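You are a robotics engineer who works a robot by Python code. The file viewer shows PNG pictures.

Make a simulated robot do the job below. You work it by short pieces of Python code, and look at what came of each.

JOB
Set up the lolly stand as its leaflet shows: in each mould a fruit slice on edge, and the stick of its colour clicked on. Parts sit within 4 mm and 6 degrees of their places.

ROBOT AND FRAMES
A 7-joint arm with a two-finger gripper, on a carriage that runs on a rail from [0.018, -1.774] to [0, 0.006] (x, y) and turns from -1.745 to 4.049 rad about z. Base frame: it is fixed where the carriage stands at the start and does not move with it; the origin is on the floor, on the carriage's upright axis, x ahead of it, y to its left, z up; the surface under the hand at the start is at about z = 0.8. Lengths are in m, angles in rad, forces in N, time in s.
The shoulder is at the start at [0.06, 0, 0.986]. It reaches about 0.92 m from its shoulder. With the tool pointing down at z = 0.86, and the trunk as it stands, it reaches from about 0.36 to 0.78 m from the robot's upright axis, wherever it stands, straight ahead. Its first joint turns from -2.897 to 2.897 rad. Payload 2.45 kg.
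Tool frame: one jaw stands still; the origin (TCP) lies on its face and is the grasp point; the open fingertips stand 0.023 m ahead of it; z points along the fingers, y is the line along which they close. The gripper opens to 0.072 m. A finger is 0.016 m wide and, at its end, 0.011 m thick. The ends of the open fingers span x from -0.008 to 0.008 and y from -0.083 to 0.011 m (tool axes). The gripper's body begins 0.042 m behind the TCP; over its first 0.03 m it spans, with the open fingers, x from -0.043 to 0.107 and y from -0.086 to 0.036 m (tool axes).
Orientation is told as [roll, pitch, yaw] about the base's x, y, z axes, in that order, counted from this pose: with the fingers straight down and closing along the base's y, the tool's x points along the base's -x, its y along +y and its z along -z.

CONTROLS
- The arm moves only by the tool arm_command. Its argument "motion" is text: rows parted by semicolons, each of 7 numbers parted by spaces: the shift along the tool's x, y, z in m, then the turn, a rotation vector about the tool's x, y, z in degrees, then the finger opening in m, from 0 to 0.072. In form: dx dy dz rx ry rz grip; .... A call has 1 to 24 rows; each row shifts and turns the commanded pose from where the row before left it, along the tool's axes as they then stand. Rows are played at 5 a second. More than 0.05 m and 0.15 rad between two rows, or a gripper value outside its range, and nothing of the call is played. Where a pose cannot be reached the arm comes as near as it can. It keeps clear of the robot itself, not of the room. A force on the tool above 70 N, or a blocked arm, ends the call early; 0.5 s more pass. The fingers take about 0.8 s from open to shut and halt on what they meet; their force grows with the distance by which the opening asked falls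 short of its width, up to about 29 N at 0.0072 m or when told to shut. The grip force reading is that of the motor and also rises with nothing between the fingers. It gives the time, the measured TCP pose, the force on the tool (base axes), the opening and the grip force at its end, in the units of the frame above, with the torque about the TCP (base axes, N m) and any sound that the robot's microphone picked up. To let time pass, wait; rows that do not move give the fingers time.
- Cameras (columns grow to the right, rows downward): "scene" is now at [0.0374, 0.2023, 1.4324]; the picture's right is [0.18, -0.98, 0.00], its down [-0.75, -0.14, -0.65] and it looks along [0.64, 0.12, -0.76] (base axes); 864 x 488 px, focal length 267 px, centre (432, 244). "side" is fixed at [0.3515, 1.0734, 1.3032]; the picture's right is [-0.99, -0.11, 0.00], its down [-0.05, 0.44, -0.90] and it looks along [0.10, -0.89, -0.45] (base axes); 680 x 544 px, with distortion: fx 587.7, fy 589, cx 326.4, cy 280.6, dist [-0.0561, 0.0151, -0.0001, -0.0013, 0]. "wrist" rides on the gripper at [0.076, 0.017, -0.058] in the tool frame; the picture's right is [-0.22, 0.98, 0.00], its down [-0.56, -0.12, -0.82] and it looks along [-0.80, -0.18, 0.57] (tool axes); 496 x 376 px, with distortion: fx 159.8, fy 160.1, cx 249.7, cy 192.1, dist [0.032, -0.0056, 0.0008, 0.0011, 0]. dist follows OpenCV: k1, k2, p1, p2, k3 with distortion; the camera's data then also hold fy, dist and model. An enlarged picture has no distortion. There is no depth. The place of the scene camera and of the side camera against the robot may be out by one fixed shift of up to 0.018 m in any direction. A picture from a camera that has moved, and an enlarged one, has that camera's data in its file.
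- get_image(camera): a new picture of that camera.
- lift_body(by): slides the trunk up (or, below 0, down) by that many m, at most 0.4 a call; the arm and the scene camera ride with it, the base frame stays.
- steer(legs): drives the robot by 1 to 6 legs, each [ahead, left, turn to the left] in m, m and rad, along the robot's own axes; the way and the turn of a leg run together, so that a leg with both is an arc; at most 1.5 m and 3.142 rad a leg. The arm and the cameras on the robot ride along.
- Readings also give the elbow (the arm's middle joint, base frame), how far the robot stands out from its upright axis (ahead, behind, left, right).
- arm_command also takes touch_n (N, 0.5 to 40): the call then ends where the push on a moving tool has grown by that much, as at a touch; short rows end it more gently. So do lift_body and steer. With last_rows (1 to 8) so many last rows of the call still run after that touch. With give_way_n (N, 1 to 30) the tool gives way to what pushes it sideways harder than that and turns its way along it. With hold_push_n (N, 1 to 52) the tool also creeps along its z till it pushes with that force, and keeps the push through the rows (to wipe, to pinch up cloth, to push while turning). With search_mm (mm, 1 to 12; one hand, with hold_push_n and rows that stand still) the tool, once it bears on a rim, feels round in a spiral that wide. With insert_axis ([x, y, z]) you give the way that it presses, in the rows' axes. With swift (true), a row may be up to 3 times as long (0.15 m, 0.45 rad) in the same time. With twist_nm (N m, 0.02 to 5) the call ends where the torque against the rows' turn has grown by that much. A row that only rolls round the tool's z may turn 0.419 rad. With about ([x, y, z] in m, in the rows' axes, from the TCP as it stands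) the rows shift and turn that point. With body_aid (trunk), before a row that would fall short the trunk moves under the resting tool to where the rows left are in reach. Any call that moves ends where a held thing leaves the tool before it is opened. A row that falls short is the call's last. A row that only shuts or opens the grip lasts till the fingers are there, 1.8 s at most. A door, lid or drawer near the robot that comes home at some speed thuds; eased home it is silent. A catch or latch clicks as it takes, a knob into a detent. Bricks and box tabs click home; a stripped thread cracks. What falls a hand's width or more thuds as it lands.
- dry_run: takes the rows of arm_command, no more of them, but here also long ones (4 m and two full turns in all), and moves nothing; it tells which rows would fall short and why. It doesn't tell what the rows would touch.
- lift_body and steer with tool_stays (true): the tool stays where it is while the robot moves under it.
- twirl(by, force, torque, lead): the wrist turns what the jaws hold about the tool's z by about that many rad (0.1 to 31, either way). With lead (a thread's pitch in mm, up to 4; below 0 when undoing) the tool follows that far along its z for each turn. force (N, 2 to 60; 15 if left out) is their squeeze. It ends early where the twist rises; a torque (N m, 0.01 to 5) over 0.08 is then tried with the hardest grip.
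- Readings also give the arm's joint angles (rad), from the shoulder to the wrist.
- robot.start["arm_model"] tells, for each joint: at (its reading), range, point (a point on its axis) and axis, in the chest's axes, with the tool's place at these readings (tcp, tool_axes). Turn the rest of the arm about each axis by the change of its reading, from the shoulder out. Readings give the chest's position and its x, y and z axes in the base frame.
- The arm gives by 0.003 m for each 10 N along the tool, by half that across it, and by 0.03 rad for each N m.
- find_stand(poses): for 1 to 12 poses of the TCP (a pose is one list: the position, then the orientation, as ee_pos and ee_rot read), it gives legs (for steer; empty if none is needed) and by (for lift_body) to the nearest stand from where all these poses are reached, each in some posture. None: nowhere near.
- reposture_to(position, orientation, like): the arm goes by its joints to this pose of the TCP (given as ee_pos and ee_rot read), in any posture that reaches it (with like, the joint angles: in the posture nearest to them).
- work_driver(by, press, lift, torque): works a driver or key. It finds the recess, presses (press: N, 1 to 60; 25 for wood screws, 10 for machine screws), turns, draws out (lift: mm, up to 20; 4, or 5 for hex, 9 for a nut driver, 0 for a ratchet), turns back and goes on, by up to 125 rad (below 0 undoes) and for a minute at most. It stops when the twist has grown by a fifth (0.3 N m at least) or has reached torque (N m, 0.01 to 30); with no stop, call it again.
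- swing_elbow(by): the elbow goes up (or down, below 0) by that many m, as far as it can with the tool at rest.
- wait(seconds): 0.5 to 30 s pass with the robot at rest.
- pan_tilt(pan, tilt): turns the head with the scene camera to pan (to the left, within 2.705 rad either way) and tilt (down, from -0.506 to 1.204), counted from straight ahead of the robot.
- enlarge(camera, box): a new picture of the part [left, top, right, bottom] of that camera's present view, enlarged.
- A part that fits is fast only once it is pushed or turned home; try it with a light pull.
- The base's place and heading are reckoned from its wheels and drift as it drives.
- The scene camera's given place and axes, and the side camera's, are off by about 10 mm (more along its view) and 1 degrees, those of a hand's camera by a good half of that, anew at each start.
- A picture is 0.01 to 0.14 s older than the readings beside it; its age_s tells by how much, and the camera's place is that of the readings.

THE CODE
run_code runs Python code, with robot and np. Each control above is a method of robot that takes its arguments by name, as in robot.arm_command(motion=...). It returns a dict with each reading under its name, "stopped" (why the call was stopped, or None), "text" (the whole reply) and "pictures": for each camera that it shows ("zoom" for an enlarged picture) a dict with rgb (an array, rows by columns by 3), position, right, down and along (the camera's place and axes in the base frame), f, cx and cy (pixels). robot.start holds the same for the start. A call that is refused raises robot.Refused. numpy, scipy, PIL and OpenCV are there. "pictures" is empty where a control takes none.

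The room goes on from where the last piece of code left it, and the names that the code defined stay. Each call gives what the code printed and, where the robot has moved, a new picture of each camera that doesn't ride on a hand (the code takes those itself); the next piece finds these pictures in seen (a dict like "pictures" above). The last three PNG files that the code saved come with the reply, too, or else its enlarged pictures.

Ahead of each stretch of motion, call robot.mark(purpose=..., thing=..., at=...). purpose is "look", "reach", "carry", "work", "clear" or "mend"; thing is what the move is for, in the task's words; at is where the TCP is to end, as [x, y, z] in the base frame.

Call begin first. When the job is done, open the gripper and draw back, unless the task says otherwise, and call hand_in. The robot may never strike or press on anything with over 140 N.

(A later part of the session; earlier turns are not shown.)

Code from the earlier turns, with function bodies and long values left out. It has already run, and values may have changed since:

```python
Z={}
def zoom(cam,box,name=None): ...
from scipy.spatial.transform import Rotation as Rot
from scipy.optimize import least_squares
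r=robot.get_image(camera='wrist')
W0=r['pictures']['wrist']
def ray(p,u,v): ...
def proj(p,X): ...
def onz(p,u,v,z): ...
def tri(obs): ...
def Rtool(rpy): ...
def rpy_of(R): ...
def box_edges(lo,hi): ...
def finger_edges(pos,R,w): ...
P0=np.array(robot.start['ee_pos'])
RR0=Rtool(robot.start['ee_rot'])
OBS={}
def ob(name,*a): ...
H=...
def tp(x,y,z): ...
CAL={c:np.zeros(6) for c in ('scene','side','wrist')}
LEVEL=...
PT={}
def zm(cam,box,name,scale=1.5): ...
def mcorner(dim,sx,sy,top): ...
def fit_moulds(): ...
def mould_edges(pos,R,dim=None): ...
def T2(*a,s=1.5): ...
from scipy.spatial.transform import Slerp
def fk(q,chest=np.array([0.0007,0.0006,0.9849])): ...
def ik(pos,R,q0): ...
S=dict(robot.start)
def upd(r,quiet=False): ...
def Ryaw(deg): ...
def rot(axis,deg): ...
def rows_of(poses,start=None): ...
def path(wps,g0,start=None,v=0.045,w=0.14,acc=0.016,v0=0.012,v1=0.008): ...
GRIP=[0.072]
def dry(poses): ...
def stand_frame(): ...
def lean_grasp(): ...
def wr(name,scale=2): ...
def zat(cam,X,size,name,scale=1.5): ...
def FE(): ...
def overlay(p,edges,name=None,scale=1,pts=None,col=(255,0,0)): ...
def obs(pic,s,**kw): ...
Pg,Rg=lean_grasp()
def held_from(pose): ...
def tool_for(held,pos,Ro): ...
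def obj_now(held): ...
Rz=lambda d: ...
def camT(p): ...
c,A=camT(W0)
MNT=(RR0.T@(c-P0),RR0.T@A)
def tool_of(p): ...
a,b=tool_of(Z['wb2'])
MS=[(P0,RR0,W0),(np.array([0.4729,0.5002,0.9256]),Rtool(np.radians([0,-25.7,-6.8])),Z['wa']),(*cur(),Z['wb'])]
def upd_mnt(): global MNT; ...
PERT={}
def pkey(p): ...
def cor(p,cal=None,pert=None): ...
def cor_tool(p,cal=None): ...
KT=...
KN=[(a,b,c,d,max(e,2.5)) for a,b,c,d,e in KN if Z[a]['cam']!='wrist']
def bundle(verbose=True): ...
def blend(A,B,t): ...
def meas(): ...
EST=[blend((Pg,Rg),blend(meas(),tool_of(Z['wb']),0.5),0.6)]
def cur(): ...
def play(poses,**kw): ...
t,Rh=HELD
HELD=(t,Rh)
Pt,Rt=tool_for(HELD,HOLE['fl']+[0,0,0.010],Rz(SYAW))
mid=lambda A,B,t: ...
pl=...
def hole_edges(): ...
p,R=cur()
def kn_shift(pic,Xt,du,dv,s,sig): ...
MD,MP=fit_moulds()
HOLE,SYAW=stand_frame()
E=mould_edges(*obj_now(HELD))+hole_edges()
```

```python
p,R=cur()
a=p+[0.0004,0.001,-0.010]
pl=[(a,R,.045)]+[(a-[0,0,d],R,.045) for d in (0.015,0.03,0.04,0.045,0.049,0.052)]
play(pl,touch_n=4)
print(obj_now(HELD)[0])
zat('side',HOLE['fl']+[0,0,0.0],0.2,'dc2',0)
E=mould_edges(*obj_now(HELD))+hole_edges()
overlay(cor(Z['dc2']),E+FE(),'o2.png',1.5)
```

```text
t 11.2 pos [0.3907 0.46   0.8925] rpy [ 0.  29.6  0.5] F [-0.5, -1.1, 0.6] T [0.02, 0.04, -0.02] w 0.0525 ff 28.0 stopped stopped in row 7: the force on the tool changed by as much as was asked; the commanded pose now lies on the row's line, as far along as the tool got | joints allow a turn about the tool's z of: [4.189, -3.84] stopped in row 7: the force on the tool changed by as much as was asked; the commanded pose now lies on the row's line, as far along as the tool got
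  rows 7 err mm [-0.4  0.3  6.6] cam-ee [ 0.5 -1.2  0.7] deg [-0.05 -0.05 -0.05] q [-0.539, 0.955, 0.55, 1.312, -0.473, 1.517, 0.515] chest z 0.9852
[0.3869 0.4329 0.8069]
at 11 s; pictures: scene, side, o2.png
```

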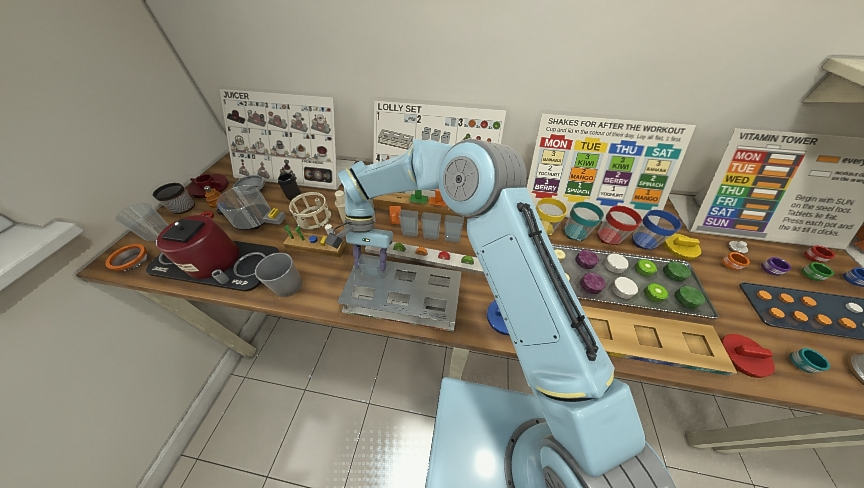

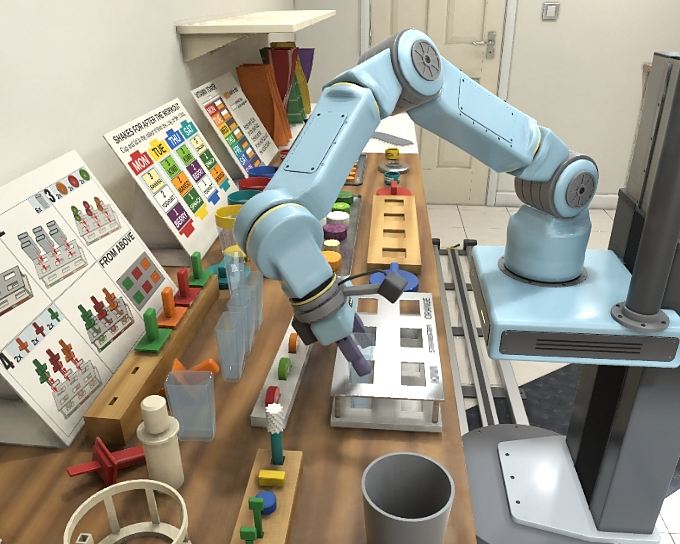

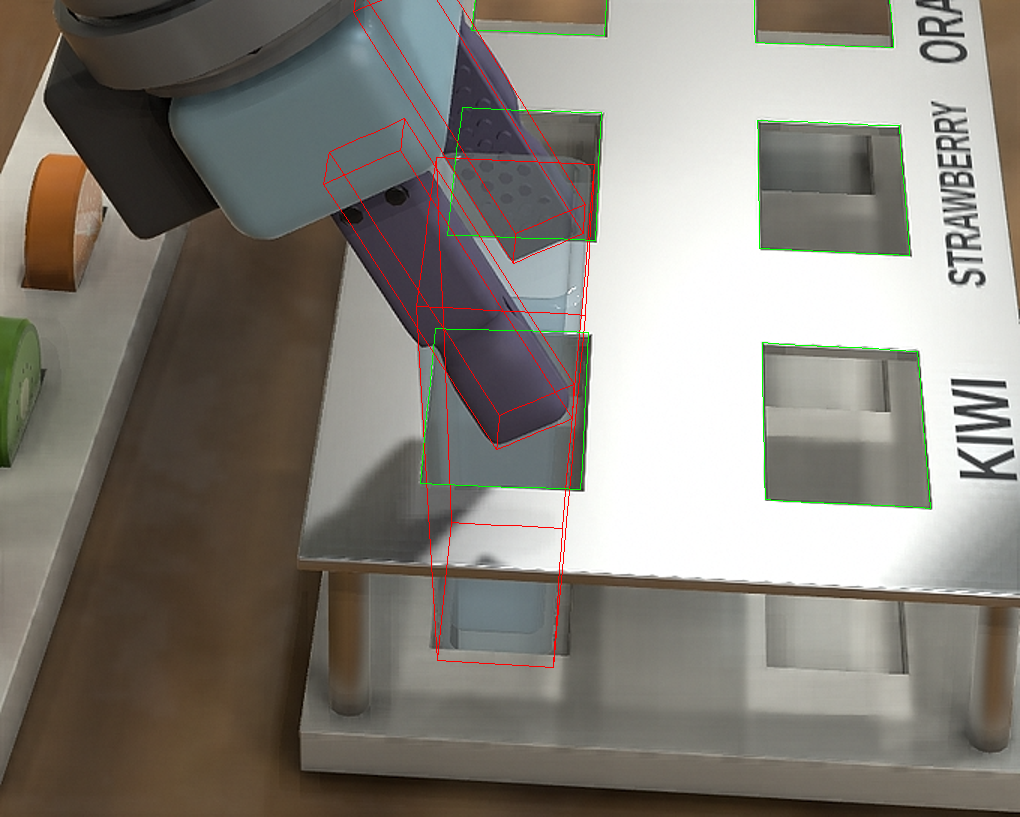

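```python
def bpts(lo,hi,st=0.004):
    g=[np.linspace(lo[i],hi[i],max(2,int(np.ceil((hi[i]-lo[i])/st))+1)) for i in range(3)]
    X=np.stack(np.meshgrid(*g,indexing='ij'),-1).reshape(-1,3)
    return X[np.any((np.abs(X-lo)<1e-9)|(np.abs(X-hi)<1e-9),1)]
def cyl(r,z0,z1,c=(0,0)):
    return np.array([[c[0]+rr*np.cos(a),c[1]+rr*np.sin(a),z] for a in np.linspace(0,2*np.pi,28,endpoint=False) for z in np.linspace(z0,z1,max(2,int((z1-z0)/0.008))) for rr in (r,)])
A_=np.array
GF=bpts(A_([-.008,0,-.042]),A_([.008,.012,.023]))
CAMB=bpts(A_([-.015,-.015,-.028]),A_([.015,.015,.003]),.006)@MNT[1].T+MNT[0]
GB={'body':bpts(A_([-.022,-.086,-.078]),A_([.022,.036,-.042]),.006),'motor':bpts(A_([-.043,-.03,-.09]),A_([-.02,.036,-.046]),.006),'flange':cyl(.037,-.125,-.075),'wrist':cyl(.055,-.24,-.13),'cam':CAMB}
def gparts(w): return dict(GB,fixed=GF,moving=GF*[1,-1,1]-[0,w,0])
ENV={}
def ebox(name,c,half,R=np.eye(3)): ENV[name]=('b',A_(c,float),A_(half,float),R)
def ecyl(name,c,r,z1): ENV[name]=('c',A_(c,float),r,z1)
def sdf(e,X):
    if e[0]=='b':
        q=np.abs((X-e[1])@e[3])-e[2];return np.linalg.norm(np.maximum(q,0),axis=1)+np.minimum(q.max(1),0)
    q=np.stack([np.linalg.norm(X[:,:2]-e[1],axis=1)-e[2],X[:,2]-e[3]],1);return np.linalg.norm(np.maximum(q,0),axis=1)+np.minimum(q.max(1),0)
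def emould(name,pos,R): ebox(name,pos+R[:,2]*MD[4]/2,[MD[0]/2,MD[1]/2,MD[4]/2],R)
ebox('table',[.6,0,.75],[.35,1.3,.05])
cs=np.mean([PT[k] for k in 'ABCD'],0);ebox('stand',[cs[0],cs[1],.826],[.07,.14,.026],Rz(SYAW))
d=PT['sr3']-PT['sr0'];RYAW=np.degrees(np.arctan2(-d[0],d[1]));c=np.mean([PT['sr%d'%i] for i in range(4)],0);ebox('slicerack',[c[0],c[1],.8075],[.0215,.2,.0075],Rz(RYAW))
KYAW=-0.75;c=(PT['kr0']+PT['kr1'])/2;ebox('stickrack',[c[0]-0.0026,c[1]-0.2,.82],[.0235,.2,.0205],Rz(KYAW))
c=T2('s1',103,87,'d1',456,207,s=1)[0];print('pusher',c);ecyl('pusher',c[:2],.0125,c[2]);ecyl('collar',c[:2],.0215,.887)
c=T2('s1',31,302,'d2',513,379,s=1)[0];print('brush',c);ecyl('brush',c[:2],.011,c[2]+.002)
ecyl('cup',[.33,.668],.047,.89);ecyl('teallid',[.635,.065],.047,.835);ecyl('yellowcup',[.68,-.04],.045,.91)
print('cage',T2('d1',400,470,'s1',0,105,s=1))
ecyl('cage',[.60,.70],.058,.87)
up=PT['ltr']-(PT['fa1']+[0,-.035,0]);up[1]=0;up/=np.linalg.norm(up);Rl=np.stack([np.cross([0,1,0],up),[0,1,0],up],1)
ebox('leaflet',(PT['ltr']+PT['ltl'])/2-up*0.155,[.002,.21,.155],Rl)
SEAT=0.8072
for k in(1,3,4,5,6): emould('m%d'%k,*MP[k])
emould('fl',A_([*HOLE['fl'][:2],SEAT]),Rz(SYAW))
hs=[T2('t1',*a,'t2',*b)[0] for a,b in(((151,202),(333,447)),((464,242),(454,301)),((783,284),(561,172)),((1110,328),(653,60)))]
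for i,c in enumerate(hs): ebox('h%d'%i,c-[0,0,.023],[.007,.011,.023]);ebox('g%d'%i,c-[0,0,.048],[.018,.029,.002])
print(hs)
MPTS=np.array([mcorner(MD,sx,sy,0)*(1-t)+mcorner(MD,sx,sy,1)*t for sx in(-1,0,1) for sy in(-1,0,1) for t in np.linspace(0,1,10)])
def check(poses,held=None,hpts=None,skip=(),lim=0.012,w=None):
    best={};prev=cur()
    for i,(P,Q,g) in enumerate(poses):
        for t in(0.34,0.67,1):
            p,R=blend(prev,(P,Q),t);parts=gparts(g if w is None else w)
            if held is not None: parts['held']=hpts@held[1].T+held[0]
            for pn,X in parts.items():
                Xw=X@R.T+p
                for en,e in ENV.items():
                    if en in skip: continue
                    d=sdf(e,Xw).min()
                    if d<lim and d<best.get((pn,en),(9,))[0]: best[(pn,en)]=(d,i)
        prev=(P,Q)
    print('  clearance mm:',{'%s-%s'%k:(round(float(v[0])*1000,1),v[1]) for k,v in best.items()})
def mould_grasp(k,tilt=0,sgn=1,depth=0.0):
    b,Rm=MP[k];y=Rm[:,0]*sgn;z=np.array([0,0,-1.]);R=np.stack([np.cross(y,z),y,z],1)
    R=rot(y,-tilt)@R
    return b+[0,0,MD[4]-0.010-depth]-R[:,2]*0.011+y*(MD[0]/2-0.0004),R
Pg,Rg=mould_grasp(1,20);print(Pg,np.degrees(rpy_of(Rg)),Rg[:,2])
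print(ik(Pg,Rg,np.array(S['joint angles'])))
p,R=cur()
rel=[(p,R,.056),(p+R[:,1]*0.002,R,.062)]
pl=rel+path([(p+R[:,1]*0.004-R[:,2]*0.06,R,.064,0.025),(Pg-Rg[:,2]*0.065+Rg[:,1]*0.007,Rg,.05,0.03),(Pg-Rg[:,2]*0.025+Rg[:,1]*0.006,Rg,.046,0.0,0.03),(Pg+Rg[:,1]*0.003,Rg,.044,0,0.02)],.062,start=rel[-1][:2])
print(len(pl));check(pl);dry(pl)
```

```text
pusher [0.596  0.5955 0.9129]
brush [0.4717 0.5772 0.9008]
cage (array([0.599 , 0.6625, 0.8783]), np.float64(9.38))
[array([0.6899, 0.3775, 0.8954]), array([0.6887, 0.3108, 0.8954]), array([0.687 , 0.2443, 0.8956]), array([0.6861, 0.1775, 0.8952])]
[0.582  0.5304 0.8867] [ -0.     -20.       4.7329] [ 0.3409  0.0282 -0.9397]
(array([-0.7715,  1.1129,  0.2263,  0.8177, -0.8542,  1.1963,  0.671 ]), np.float64(4.59806053621042e-05))
14
  clearance mm: {'fixed-fl': (0.3, 0), 'moving-fl': (2.3, 0), 'fixed-m1': (2.6, 13), 'moving-m1': (8.4, 12), 'cam-brush': (7.2, 13)}
every row is in reach
at 11 s; pictures: scene, side
```

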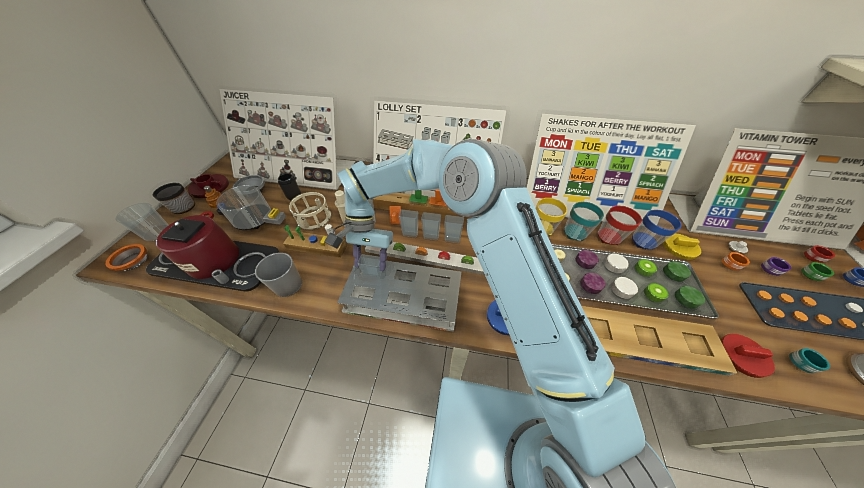

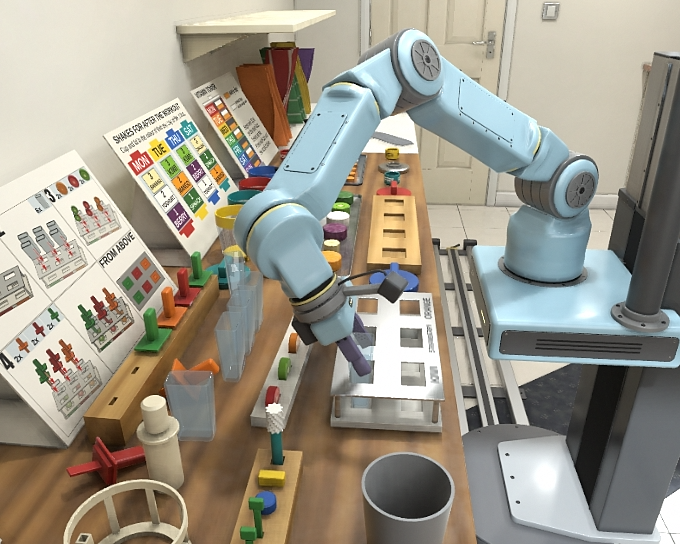

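```python
def release(g1,g2,up,thing,side=0.004,back=None):
    p,R=cur();y=R[:,1]
    d=-R[:,2]*up if back is None else A_(back)
    pl=[(p,R,g1),(p+y*side*0.6,R,g2)]
    pl+=path([(p+y*side+d*0.4,R,g2,0.005),(p+y*side+d,R,g2)],g2,start=pl[-1][:2],v1=0.02)
    robot.mark(purpose='clear',thing=thing,at=pl[-1][0].tolist())
    return play(pl)
def reach_plan(Pg,Rg,gopen,gshut,via=(),over=0.06,side=0.005,g0=None,vfin=0.022):
    y=Rg[:,1];z=Rg[:,2]
    pl=path(list(via)+[(Pg-z*over+y*side,Rg,gopen,0.03),(Pg-z*0.026+y*side,Rg,gopen,0,0.035),(Pg+y*side*0.6,Rg,gopen-side*0.4,0,vfin)],GRIP[0] if g0 is None else g0)
    return pl,[(Pg+y*0.0004,Rg,gopen-side*1.3),(Pg+y*0.0004,Rg,gshut)]
release(.058,.063,0.045,'the first mould')
Pg,Rg=mould_grasp(1,14)
pl,sh=reach_plan(Pg,Rg,.045,.025,via=[(cur()[0]+[0.03,0.01,0.02],mid(cur()[1],Rg,.25),.058,0.03)])
check(pl);dry(pl)
```

```text
t 12.5 pos [0.414  0.4634 0.9321] rpy [-0.1 29.7  0.5] F [-0.4, -0.1, -0.4] T [-0.02, -0.03, -0.01] w 0.0633 ff 0.2 stopped None | joints allow a turn about the tool's z of: [4.014, -3.665]
  rows 4 err mm [ 0.2 -0.5  0.2] cam-ee [-1.1 -0.7  0.2] deg [-0.03  0.03  0.04] q [-0.546, 0.944, 0.538, 1.183, -0.531, 1.693, 0.436] chest z 0.9853
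  clearance mm: {'fixed-m1': (2.6, 8), 'moving-m1': (8.1, 8)}
every row is in reach
at 12 s; pictures: scene, side
```

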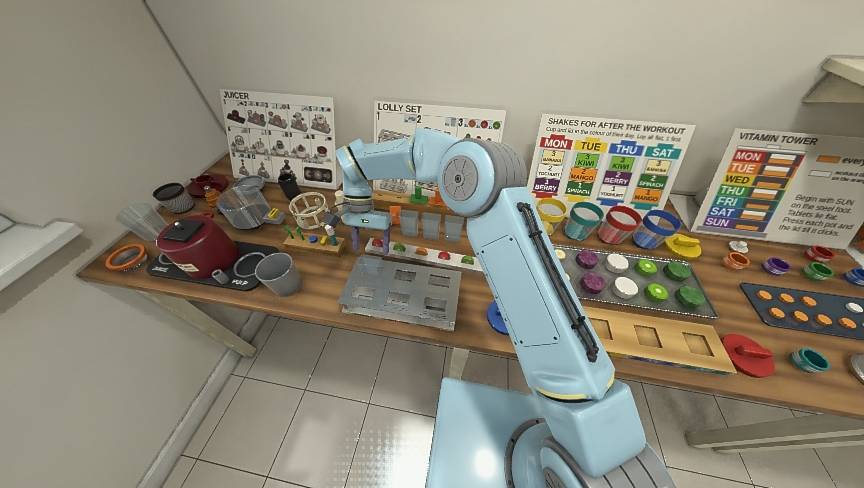

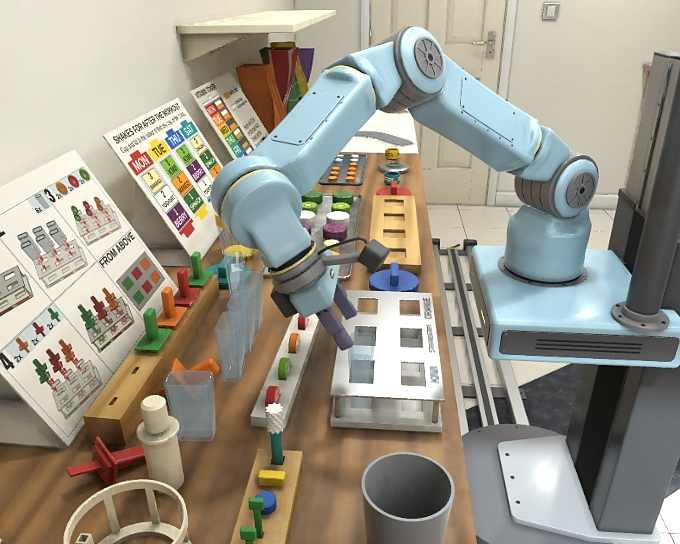

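```python
def reach_plan(Pg,Rg,gopen,gshut,via=(),over=0.07,side=0.005,g0=None,vfin=0.016,entry=0.028):
    y=Rg[:,1];z=Rg[:,2]
    pl=path(list(via)+[(Pg-z*over+y*side,Rg,gopen,0.025),(Pg-z*entry+y*side,Rg,gopen,0,0.024),(Pg+y*side*0.6,Rg,gopen-side*0.4,0,vfin)],GRIP[0] if g0 is None else g0)
    return pl,[(Pg+y*0.0004,Rg,gopen-side*1.3),(Pg+y*0.0004,Rg,gshut)]
pl,sh=reach_plan(Pg,Rg,.045,.025,via=[(cur()[0]+[0.03,0.01,0.02],mid(cur()[1],Rg,.25),.058,0.03)])
check(pl)
robot.mark(purpose='reach',thing='the mould that stands crosswise',at=Pg.tolist())
play(pl+sh)
def look(E,X,size=0.2,cams=('side','wrist'),wbox=[130,40,330,230],pts=None):
    for i,c in enumerate(cams):
        n='v_'+c
        if c=='wrist': zm('wrist',wbox,n,0)
        else: zat(c,X,size,n,0)
        overlay(cor(Z[n]),E,'o%d.png'%i,2 if c=='wrist' else 1.3,pts=pts)
look(mould_edges(*MP[1])+FE(),cur()[0]-[0,0,.03])
```

```text
clearance mm: {'fixed-m1': (2.6, 10), 'moving-m1': (8.2, 9)}
t 15.7 pos [0.5841 0.531  0.8876] rpy [  0.1 -13.8   4.9] F [-0.2, 0.2, 0.6] T [-0.01, -0.01, 0.0] w 0.0249 ff 0.1 stopped None | joints allow a turn about the tool's z of: [2.618, -3.491]
  rows 13 err mm [ 1.4 -0.  -0.6] cam-ee [ 0.6 -0.2 -2.1] deg [0.05 0.17 0.18] q [-0.756, 1.189, 0.276, 0.639, -0.85, 1.393, 0.501] chest z 0.9853
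at 16 s; pictures: scene, side, o0.png, o1.png
```

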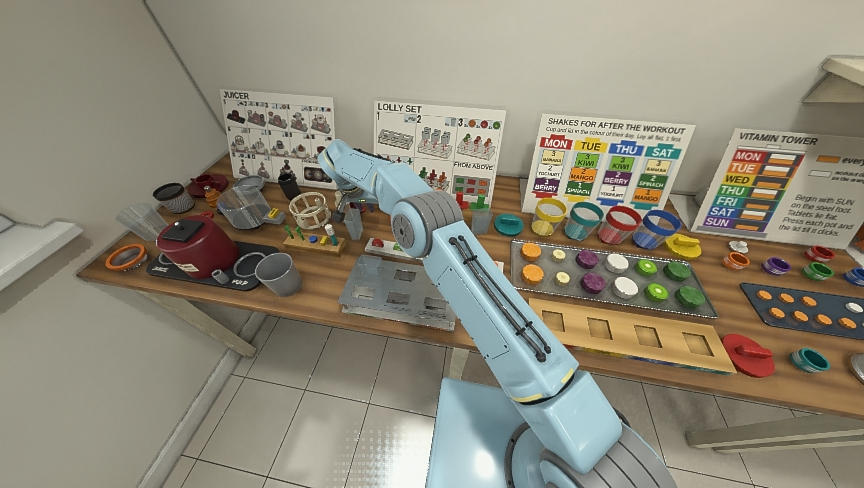

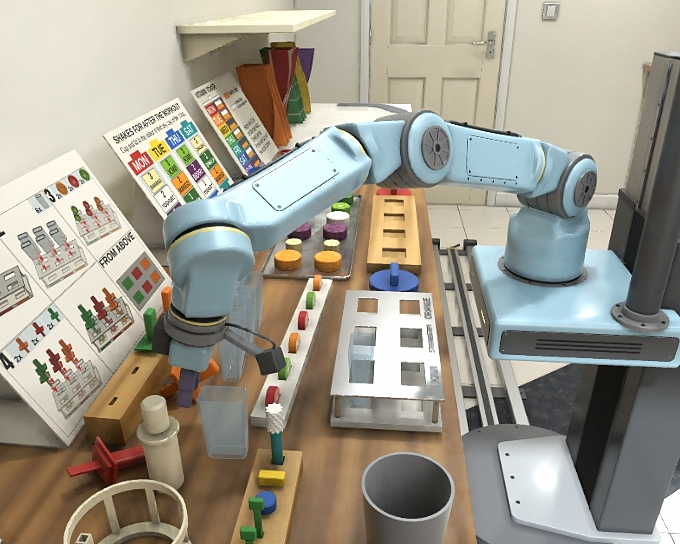

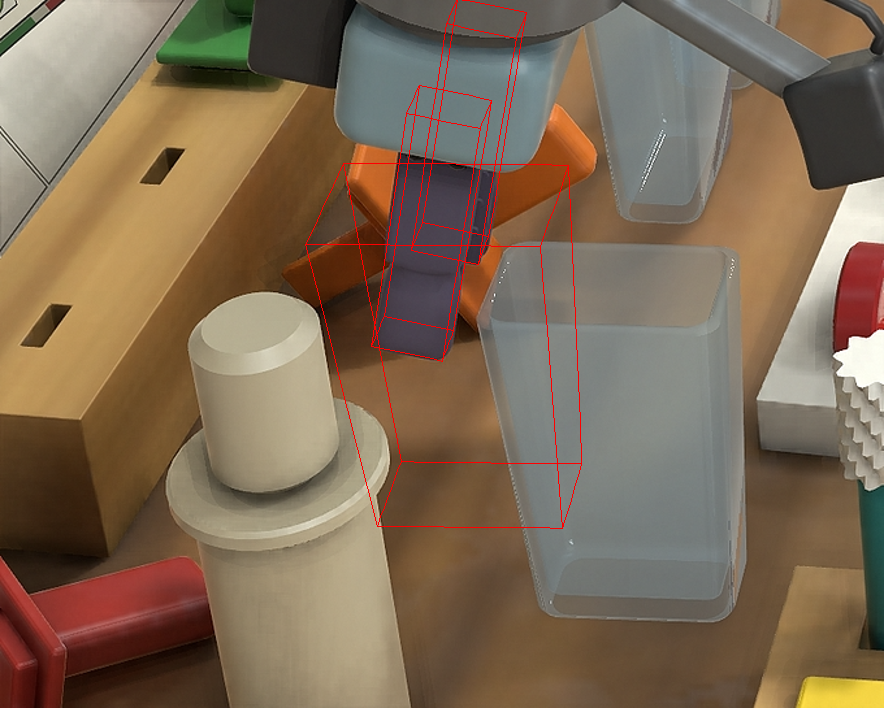

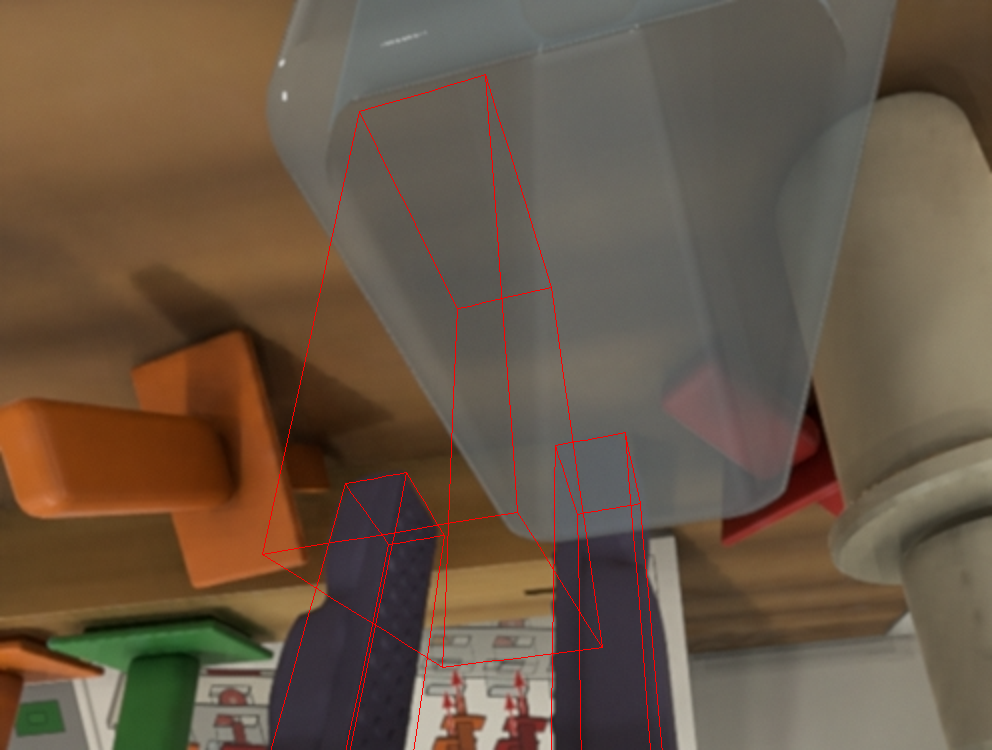

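```python
print(r['text'] if False else S['text'])
zm('scene',[320,190,400,250],'n1');zm('side',[170,370,290,470],'n2');wr('n3',2)
for P,Q,g in pl+sh: print(P,np.degrees(rpy_of(Q)).round(1),round(g,4),ik(P,Q,np.array(S['joint angles']))[0])
```

```text
time_s: 15.7
ee_pos: [0.5841, 0.531, 0.8876]
ee_rot: [0.002, -0.241, 0.086]
contact_force: [-0.2, 0.2, 0.6]
wrist_torque: [-0.01, -0.01, 0.0]
width: 0.0249
finger_force: 0.1
joint angles: [-0.756, 1.189, 0.276, 0.639, -0.85, 1.393, 0.501]
elbow: [0.3383, 0.2758, 1.1032]
joints allow a turn about the tool's z of: [2.618, -3.491]
trunk travel left (down, up): [-0.468, 0.122]
robot x, y, heading: [0.0006, -0.0007, -0.003]
stands out: [0.615, 0.228, 0.591, 1.985]
chest position: [0.0006, 0.0007, 0.9853]
chest axes: [[1.0, 0.0, 0.0], [0.0, 1.0, 0.0], [0.0, 0.0, 1.0]]
head pan, tilt: [0.18, 0.864]
[0.4219 0.4662 0.9378] [ 0.  26.5  0.8] 0.0616 [-0.5676  0.9291  0.5061  1.1657 -0.5419  1.681   0.4331]
[0.4375 0.472  0.9459] [ 0.2 21.   1.4] 0.059 [-0.5942  0.9178  0.4759  1.1253 -0.5844  1.6603  0.4411]
[0.4621 0.4827 0.9522] [ 0.3 13.7  2.1] 0.056 [-0.6332  0.9259  0.4335  1.0476 -0.6468  1.6369  0.4464]
[0.4895 0.4962 0.9532] [0.4 6.4 2.8] 0.0531 [-0.6749  0.9559  0.3889  0.9523 -0.7102  1.6072  0.4511]
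[0.5169 0.5098 0.9538] [ 0.3 -0.9  3.5] 0.0502 [-0.7146  0.9942  0.3439  0.8519 -0.7696  1.5726  0.4559]
[0.5438 0.5232 0.9545] [ 0.2 -8.1  4.2] 0.0473 [-0.7515  1.0414  0.2993  0.7433 -0.8248  1.5375  0.4587]
[0.5605 0.5309 0.9497] [  0.  -13.5   4.7] 0.0452 [-0.7708  1.0668  0.272   0.708  -0.856   1.47    0.4916]
[0.5713 0.5345 0.9326] [ -0.  -14.    4.7] 0.045 [-0.7735  1.1203  0.2663  0.6439 -0.8617  1.4709  0.4758]
[0.5761 0.5349 0.9135] [ -0.  -14.    4.7] 0.0449 [-0.769   1.1495  0.2686  0.6394 -0.8581  1.4403  0.4888]
[0.5797 0.5341 0.8993] [ -0.  -14.    4.7] 0.0439 [-0.764   1.1691  0.2708  0.6407 -0.855   1.4145  0.4997]
[0.5828 0.5335 0.8871] [ -0.  -14.    4.7] 0.043 [-0.7601  1.1874  0.2723  0.6387 -0.8528  1.3944  0.5074]
[0.583  0.5309 0.8871] [ -0.  -14.    4.7] 0.0385 [-0.7543  1.1776  0.2743  0.6611 -0.8504  1.3802  0.516 ]
[0.583  0.5309 0.8871] [ -0.  -14.    4.7] 0.025 [-0.7543  1.1776  0.2743  0.6611 -0.8504  1.3802  0.516 ]
at 16 s; pictures: n1.png, n2.png, n3.png
```

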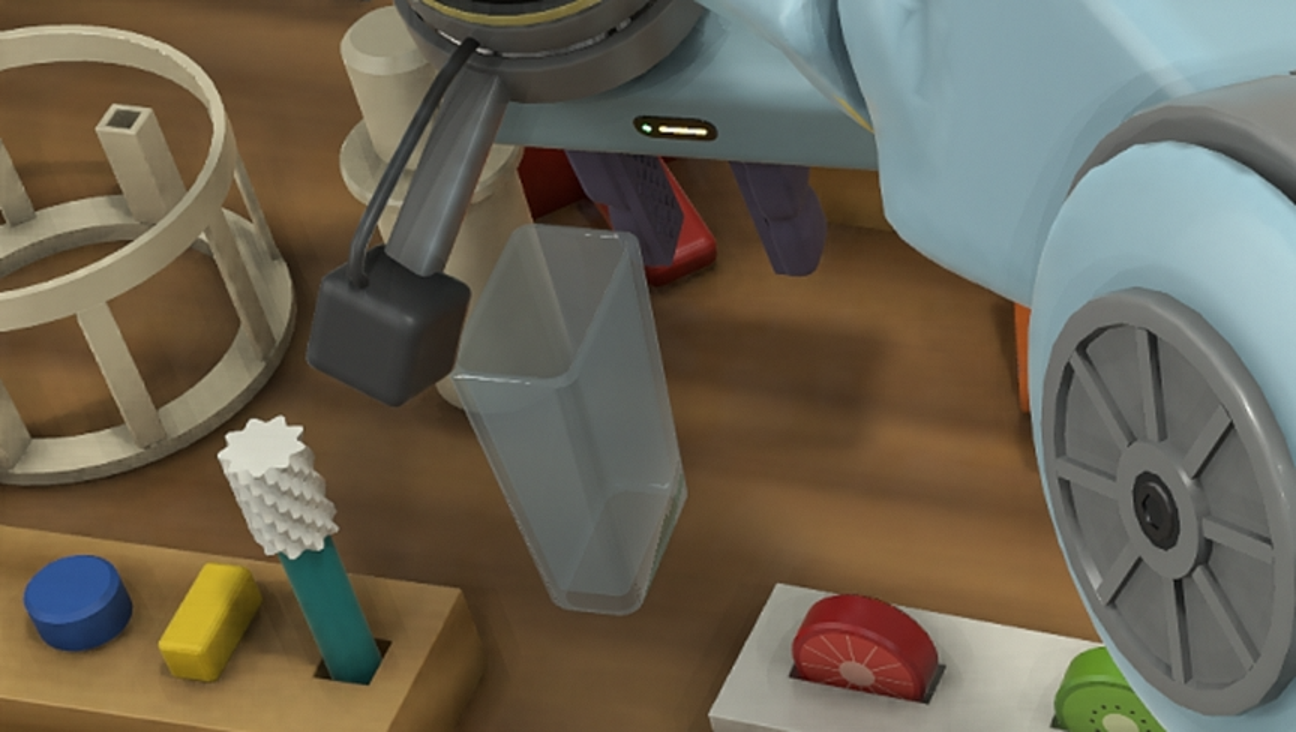

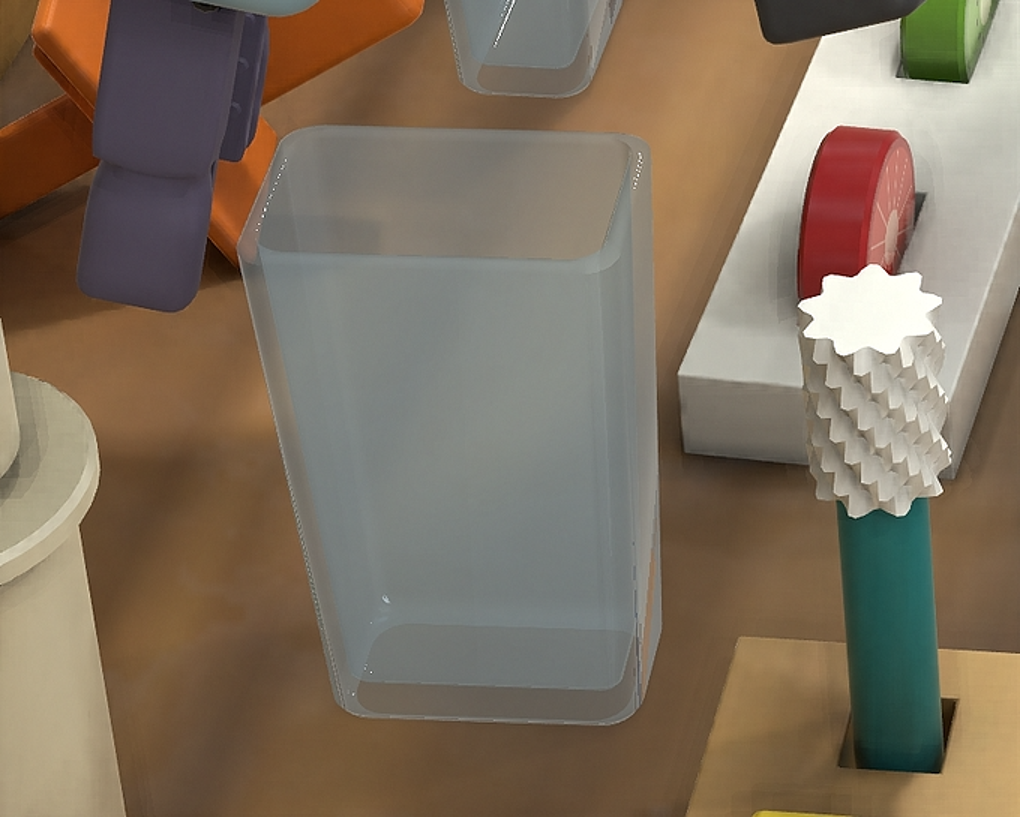

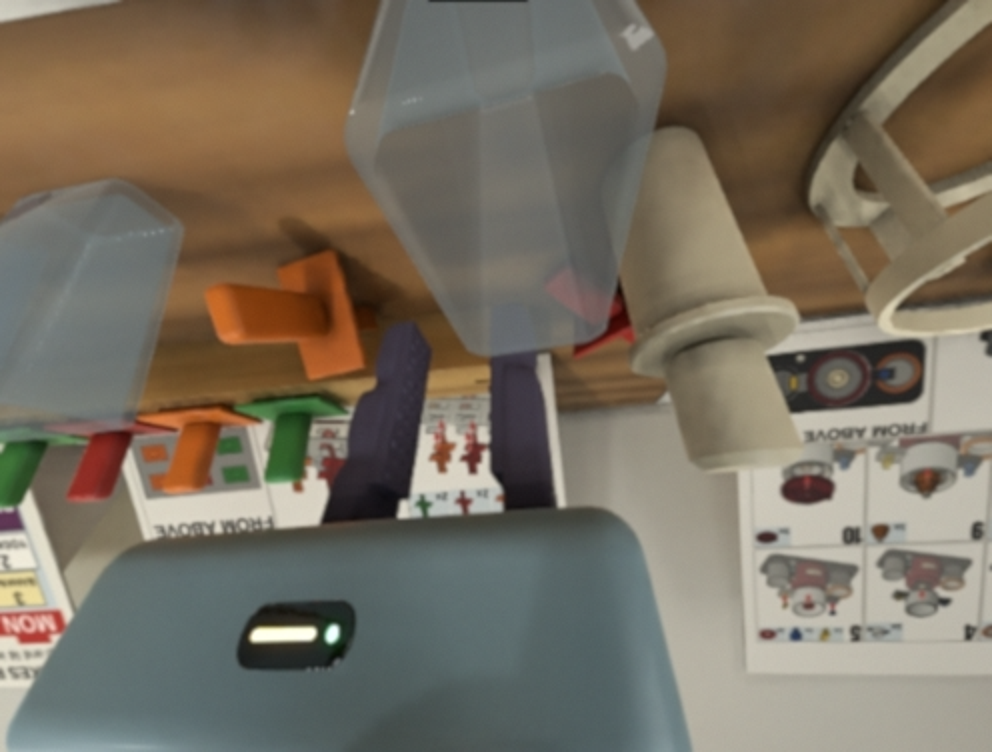

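```python
def fit_upright(obsl,x0,z=None):
    z=MP[3][0][2] if z is None else z
    def res(x):
        r=[]
        for a,s,cs in obsl:
            c=cor(Z[a])
            for sx,sy,t,u,v in cs: r.append(proj(c,A_([x[0],x[1],z])+Rz(x[2])@mcorner(MD,sx,sy,t))[0]-A_([u,v])/s)
        return np.concatenate(r)
    s=least_squares(res,x0,loss='soft_l1',f_scale=2,x_scale=[.001,.001,1]);print(s.x,'res',s.fun.round(1))
    return A_([s.x[0],s.x[1],z]),Rz(s.x[2])
MP[1]=fit_upright([('n1',1.5,[(1,-1,1,517,221),(-1,-1,1,640,231),(-1,1,1,573,388),(1,1,1,446,378),(1,1,0,553,609),(-1,1,0,640,617)]),('n2',1.5,[(-1,-1,1,291,124),(-1,1,1,657,134),(1,1,1,612,276),(1,-1,1,232,262),(1,-1,0,336,716),(1,1,0,638,727)])],[.545,.54,92])
emould('m1',*MP[1])
E=sum([mould_edges(*MP[k]) for k in(1,3,4,5,6)],[])+FE()
overlay(cor(Z['n3']),E,'o1.png',2);overlay(cor(Z['n2']),E,'o2.png',1.3)
Pg,Rg=mould_grasp(1,4);print(Pg,ik(Pg,Rg,A_(S['joint angles'])))
p,R=cur()
pl,sh=reach_plan(Pg,Rg,.045,.025,via=[(p+[0.002,0,0.045],R,.04,0.015)],over=0.05)
for P,Q,g in pl+sh: print(P,np.degrees(rpy_of(Q)).round(1),round(g,4))
check(pl);dry(pl)
```

```text
[ 0.5394  0.5414 93.2728] res [-0.3  1.3  1.5  2.2 -0.6  1.1 -3.3 -0.5 -2.1 -0.3 -1.6  0.2 -1.9 -0.3 -0.2 -0.9  2.8 -2.8  0.  -0.2 -1.9 -0.1 -0.8 -1. ]
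[0.5377 0.5567 0.8874] (array([-0.8169,  1.2615,  0.2879,  0.4549, -0.8385,  1.6761,  0.3869]), np.float64(0.00015967984812500596))
[0.5844 0.5309 0.9029] [  0.  -13.9   4.8] 0.0304
[0.5815 0.5333 0.9293] [  0.  -13.6   4.8] 0.0402
[0.5535 0.5499 0.9351] [ 0.  -7.7  3.9] 0.0431
[0.5376 0.5597 0.9294] [-0.  -4.   3.3] 0.045
[0.5357 0.5614 0.9127] [-0.  -4.   3.3] 0.0448
[0.5367 0.5605 0.899 ] [-0.  -4.   3.3] 0.0438
[0.5376 0.5597 0.8874] [-0.  -4.   3.3] 0.043
[0.5377 0.5571 0.8874] [ 0.  -4.   3.3] 0.0385
[0.5377 0.5571 0.8874] [ 0.  -4.   3.3] 0.025
  clearance mm: {'fixed-m1': (2.6, 6), 'moving-m1': (8.2, 5)}
would fall short: row 4 (row 4: the arm is stretched; short by 0.008 m and 0.035 rad; another posture of the arm reaches the last pose; with body_aid the robot looks for a place from which the rows are in reach)
at 16 s; pictures: scene, side, o1.png, o2.png
```

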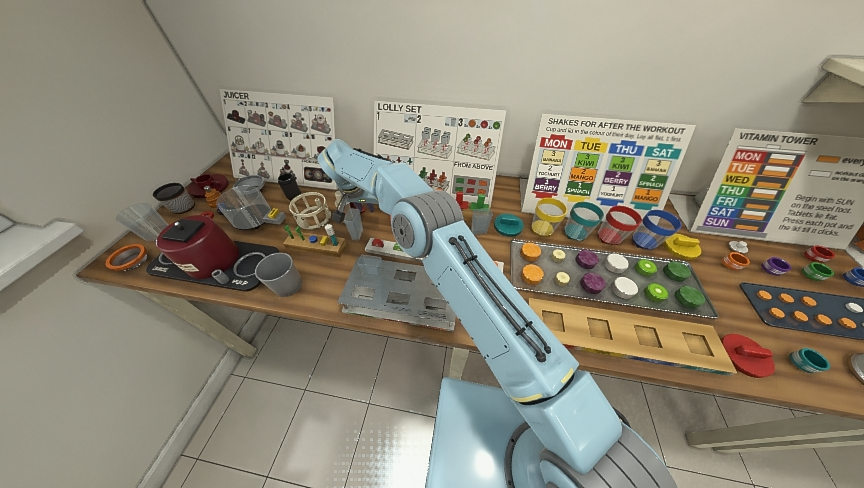

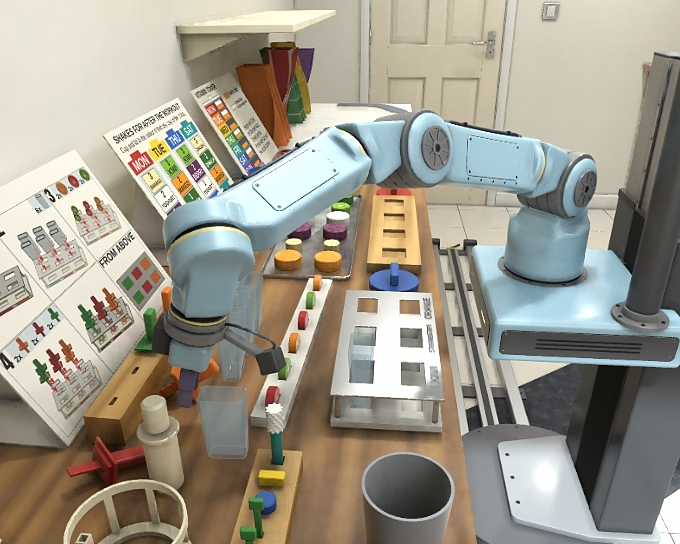

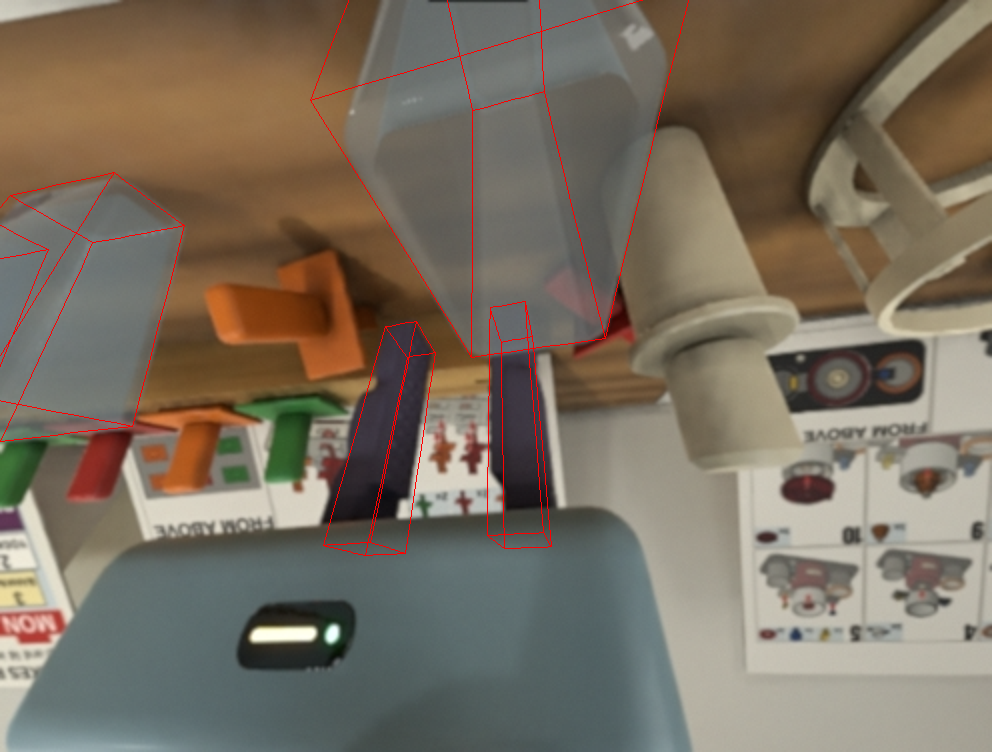

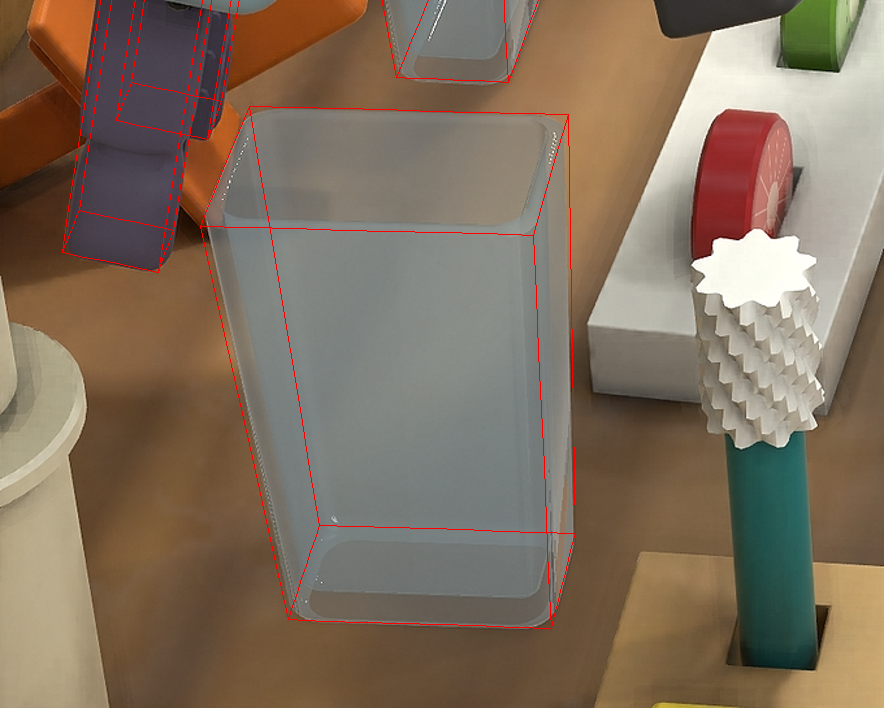

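```python
Pg,Rg=mould_grasp(1,12);p,R=cur();y=Rg[:,1];z=Rg[:,2]
pre=Pg-z*0.032+y*0.006
pl=path([(p+[0.003,0,0.042],R,.04,0.012),(pre+[0,0,0.012],Rg,.047,0.012),(pre,Rg,.047)],GRIP[0],v=0.03)
check(pl);dry(pl+[(Pg,Rg,.045)])
robot.mark(purpose='mend',thing='the mould that slid aside',at=Pg.tolist())
play(pl)
look(mould_edges(*MP[1])+FE(),cur()[0]-[0,0,.04])
```

```text
clearance mm: {'fixed-m1': (9.7, 4)}
every row is in reach
t 17.2 pos [0.5298 0.5625 0.9183] rpy [ -0.1 -12.1   3.3] F [0.1, 1.0, 0.4] T [0.01, -0.03, 0.01] w 0.0467 ff 0.1 stopped None | joints allow a turn about the tool's z of: [2.618, -3.665]
  rows 5 err mm [-0.   0.6  0.2] cam-ee [-1.1  0.6  0.6] deg [-0.04 -0.18 -0.1 ] q [-0.827, 1.14, 0.312, 0.651, -0.908, 1.497, 0.574] chest z 0.9856
at 17 s; pictures: scene, side, o0.png, o1.png
```

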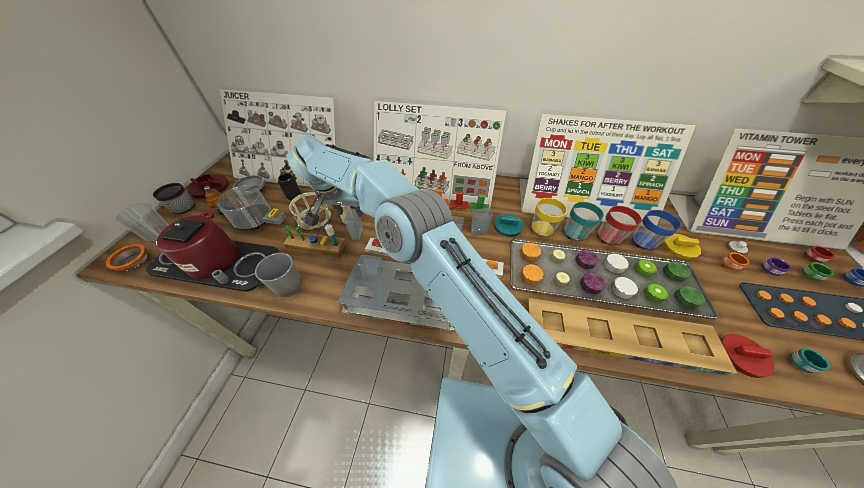

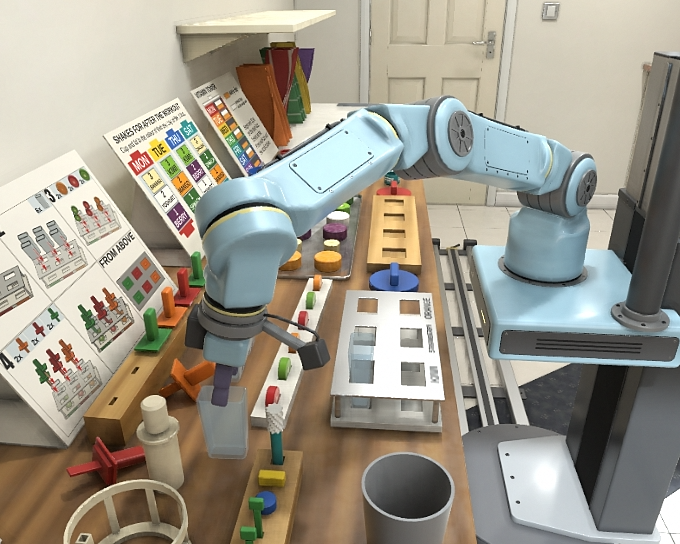

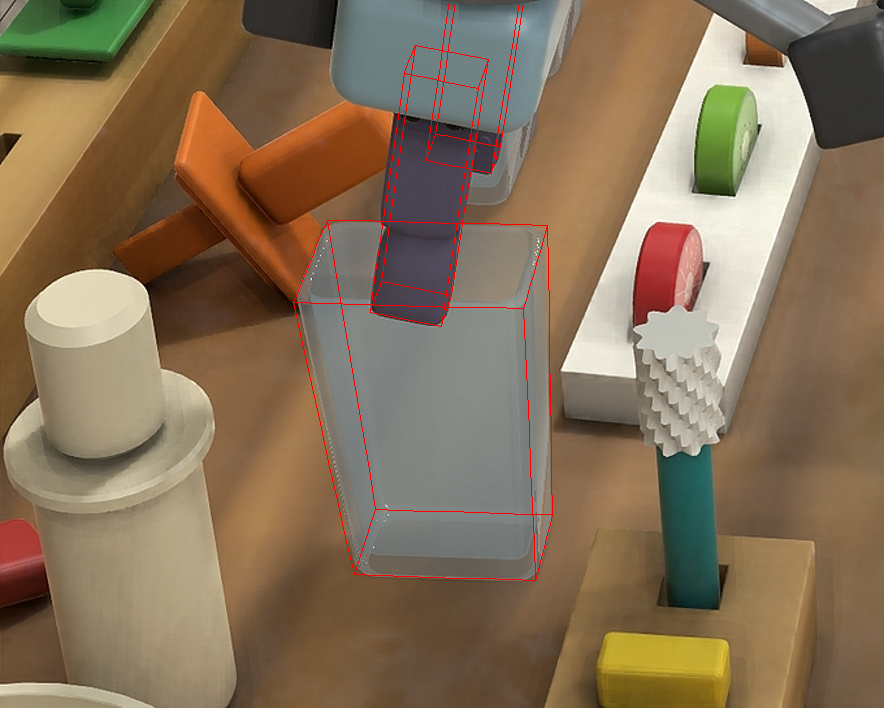

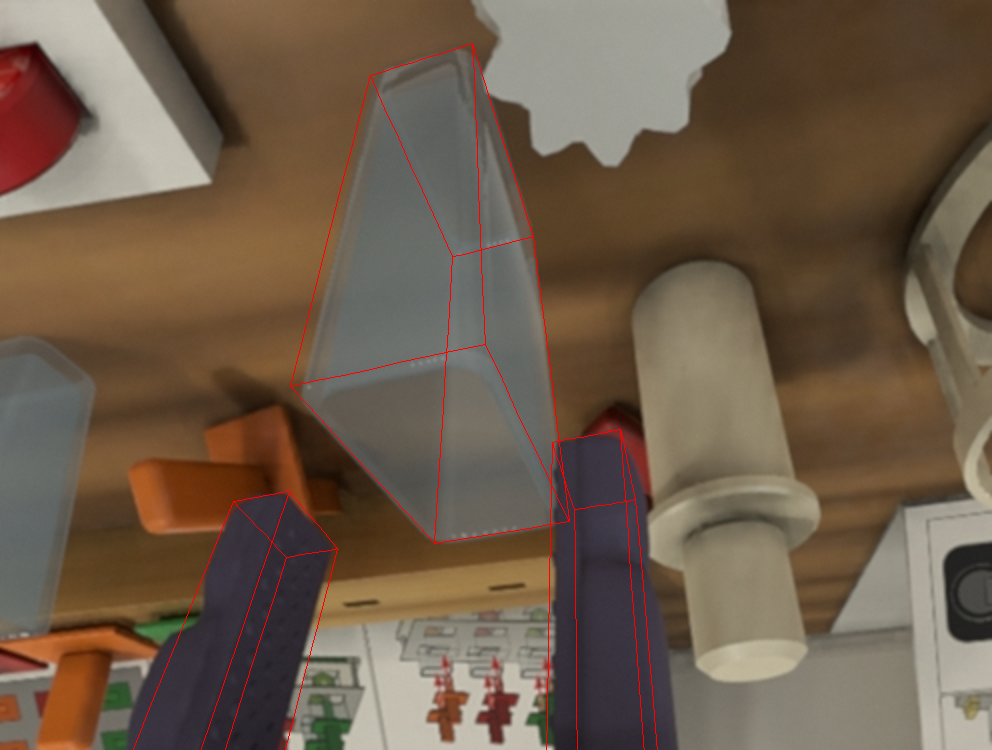

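```python
def descend(Pg,Rg,gopen,gshut,side=0.005):
    y=Rg[:,1]
    pl=path([(Pg+y*side*0.6,Rg,gopen-side*0.4,0,0.018)],GRIP[0])
    return pl+[(Pg+y*0.0004,Rg,gopen-side*1.3),(Pg+y*0.0004,Rg,gshut)]
pl=descend(Pg,Rg,.045,.025);check(pl[:-1],lim=0.02)
robot.mark(purpose='reach',thing='the mould that stands crosswise',at=Pg.tolist())
play(pl)
look(mould_edges(*MP[1])+FE(),cur()[0]-[0,0,.03])
```

```text
clearance mm: {'fixed-m1': (-0.0, 3), 'moving-m1': (5.3, 3), 'cam-brush': (17.1, 3)}
t 19.0 pos [0.5355 0.5577 0.8873] rpy [ -0.1 -12.1   3.3] F [0.8, 0.2, 0.4] T [-0.04, 0.0, 0.05] w 0.0307 ff 23.0 stopped None | joints allow a turn about the tool's z of: [2.618, -3.665]
  rows 5 err mm [-1.5  1.   0. ] cam-ee [-1.4  0.7 -0.2] deg [-0.08 -0.21 -0.05] q [-0.81, 1.159, 0.316, 0.705, -0.89, 1.41, 0.621] chest z 0.9855
at 19 s; pictures: scene, side, o0.png, o1.png
```

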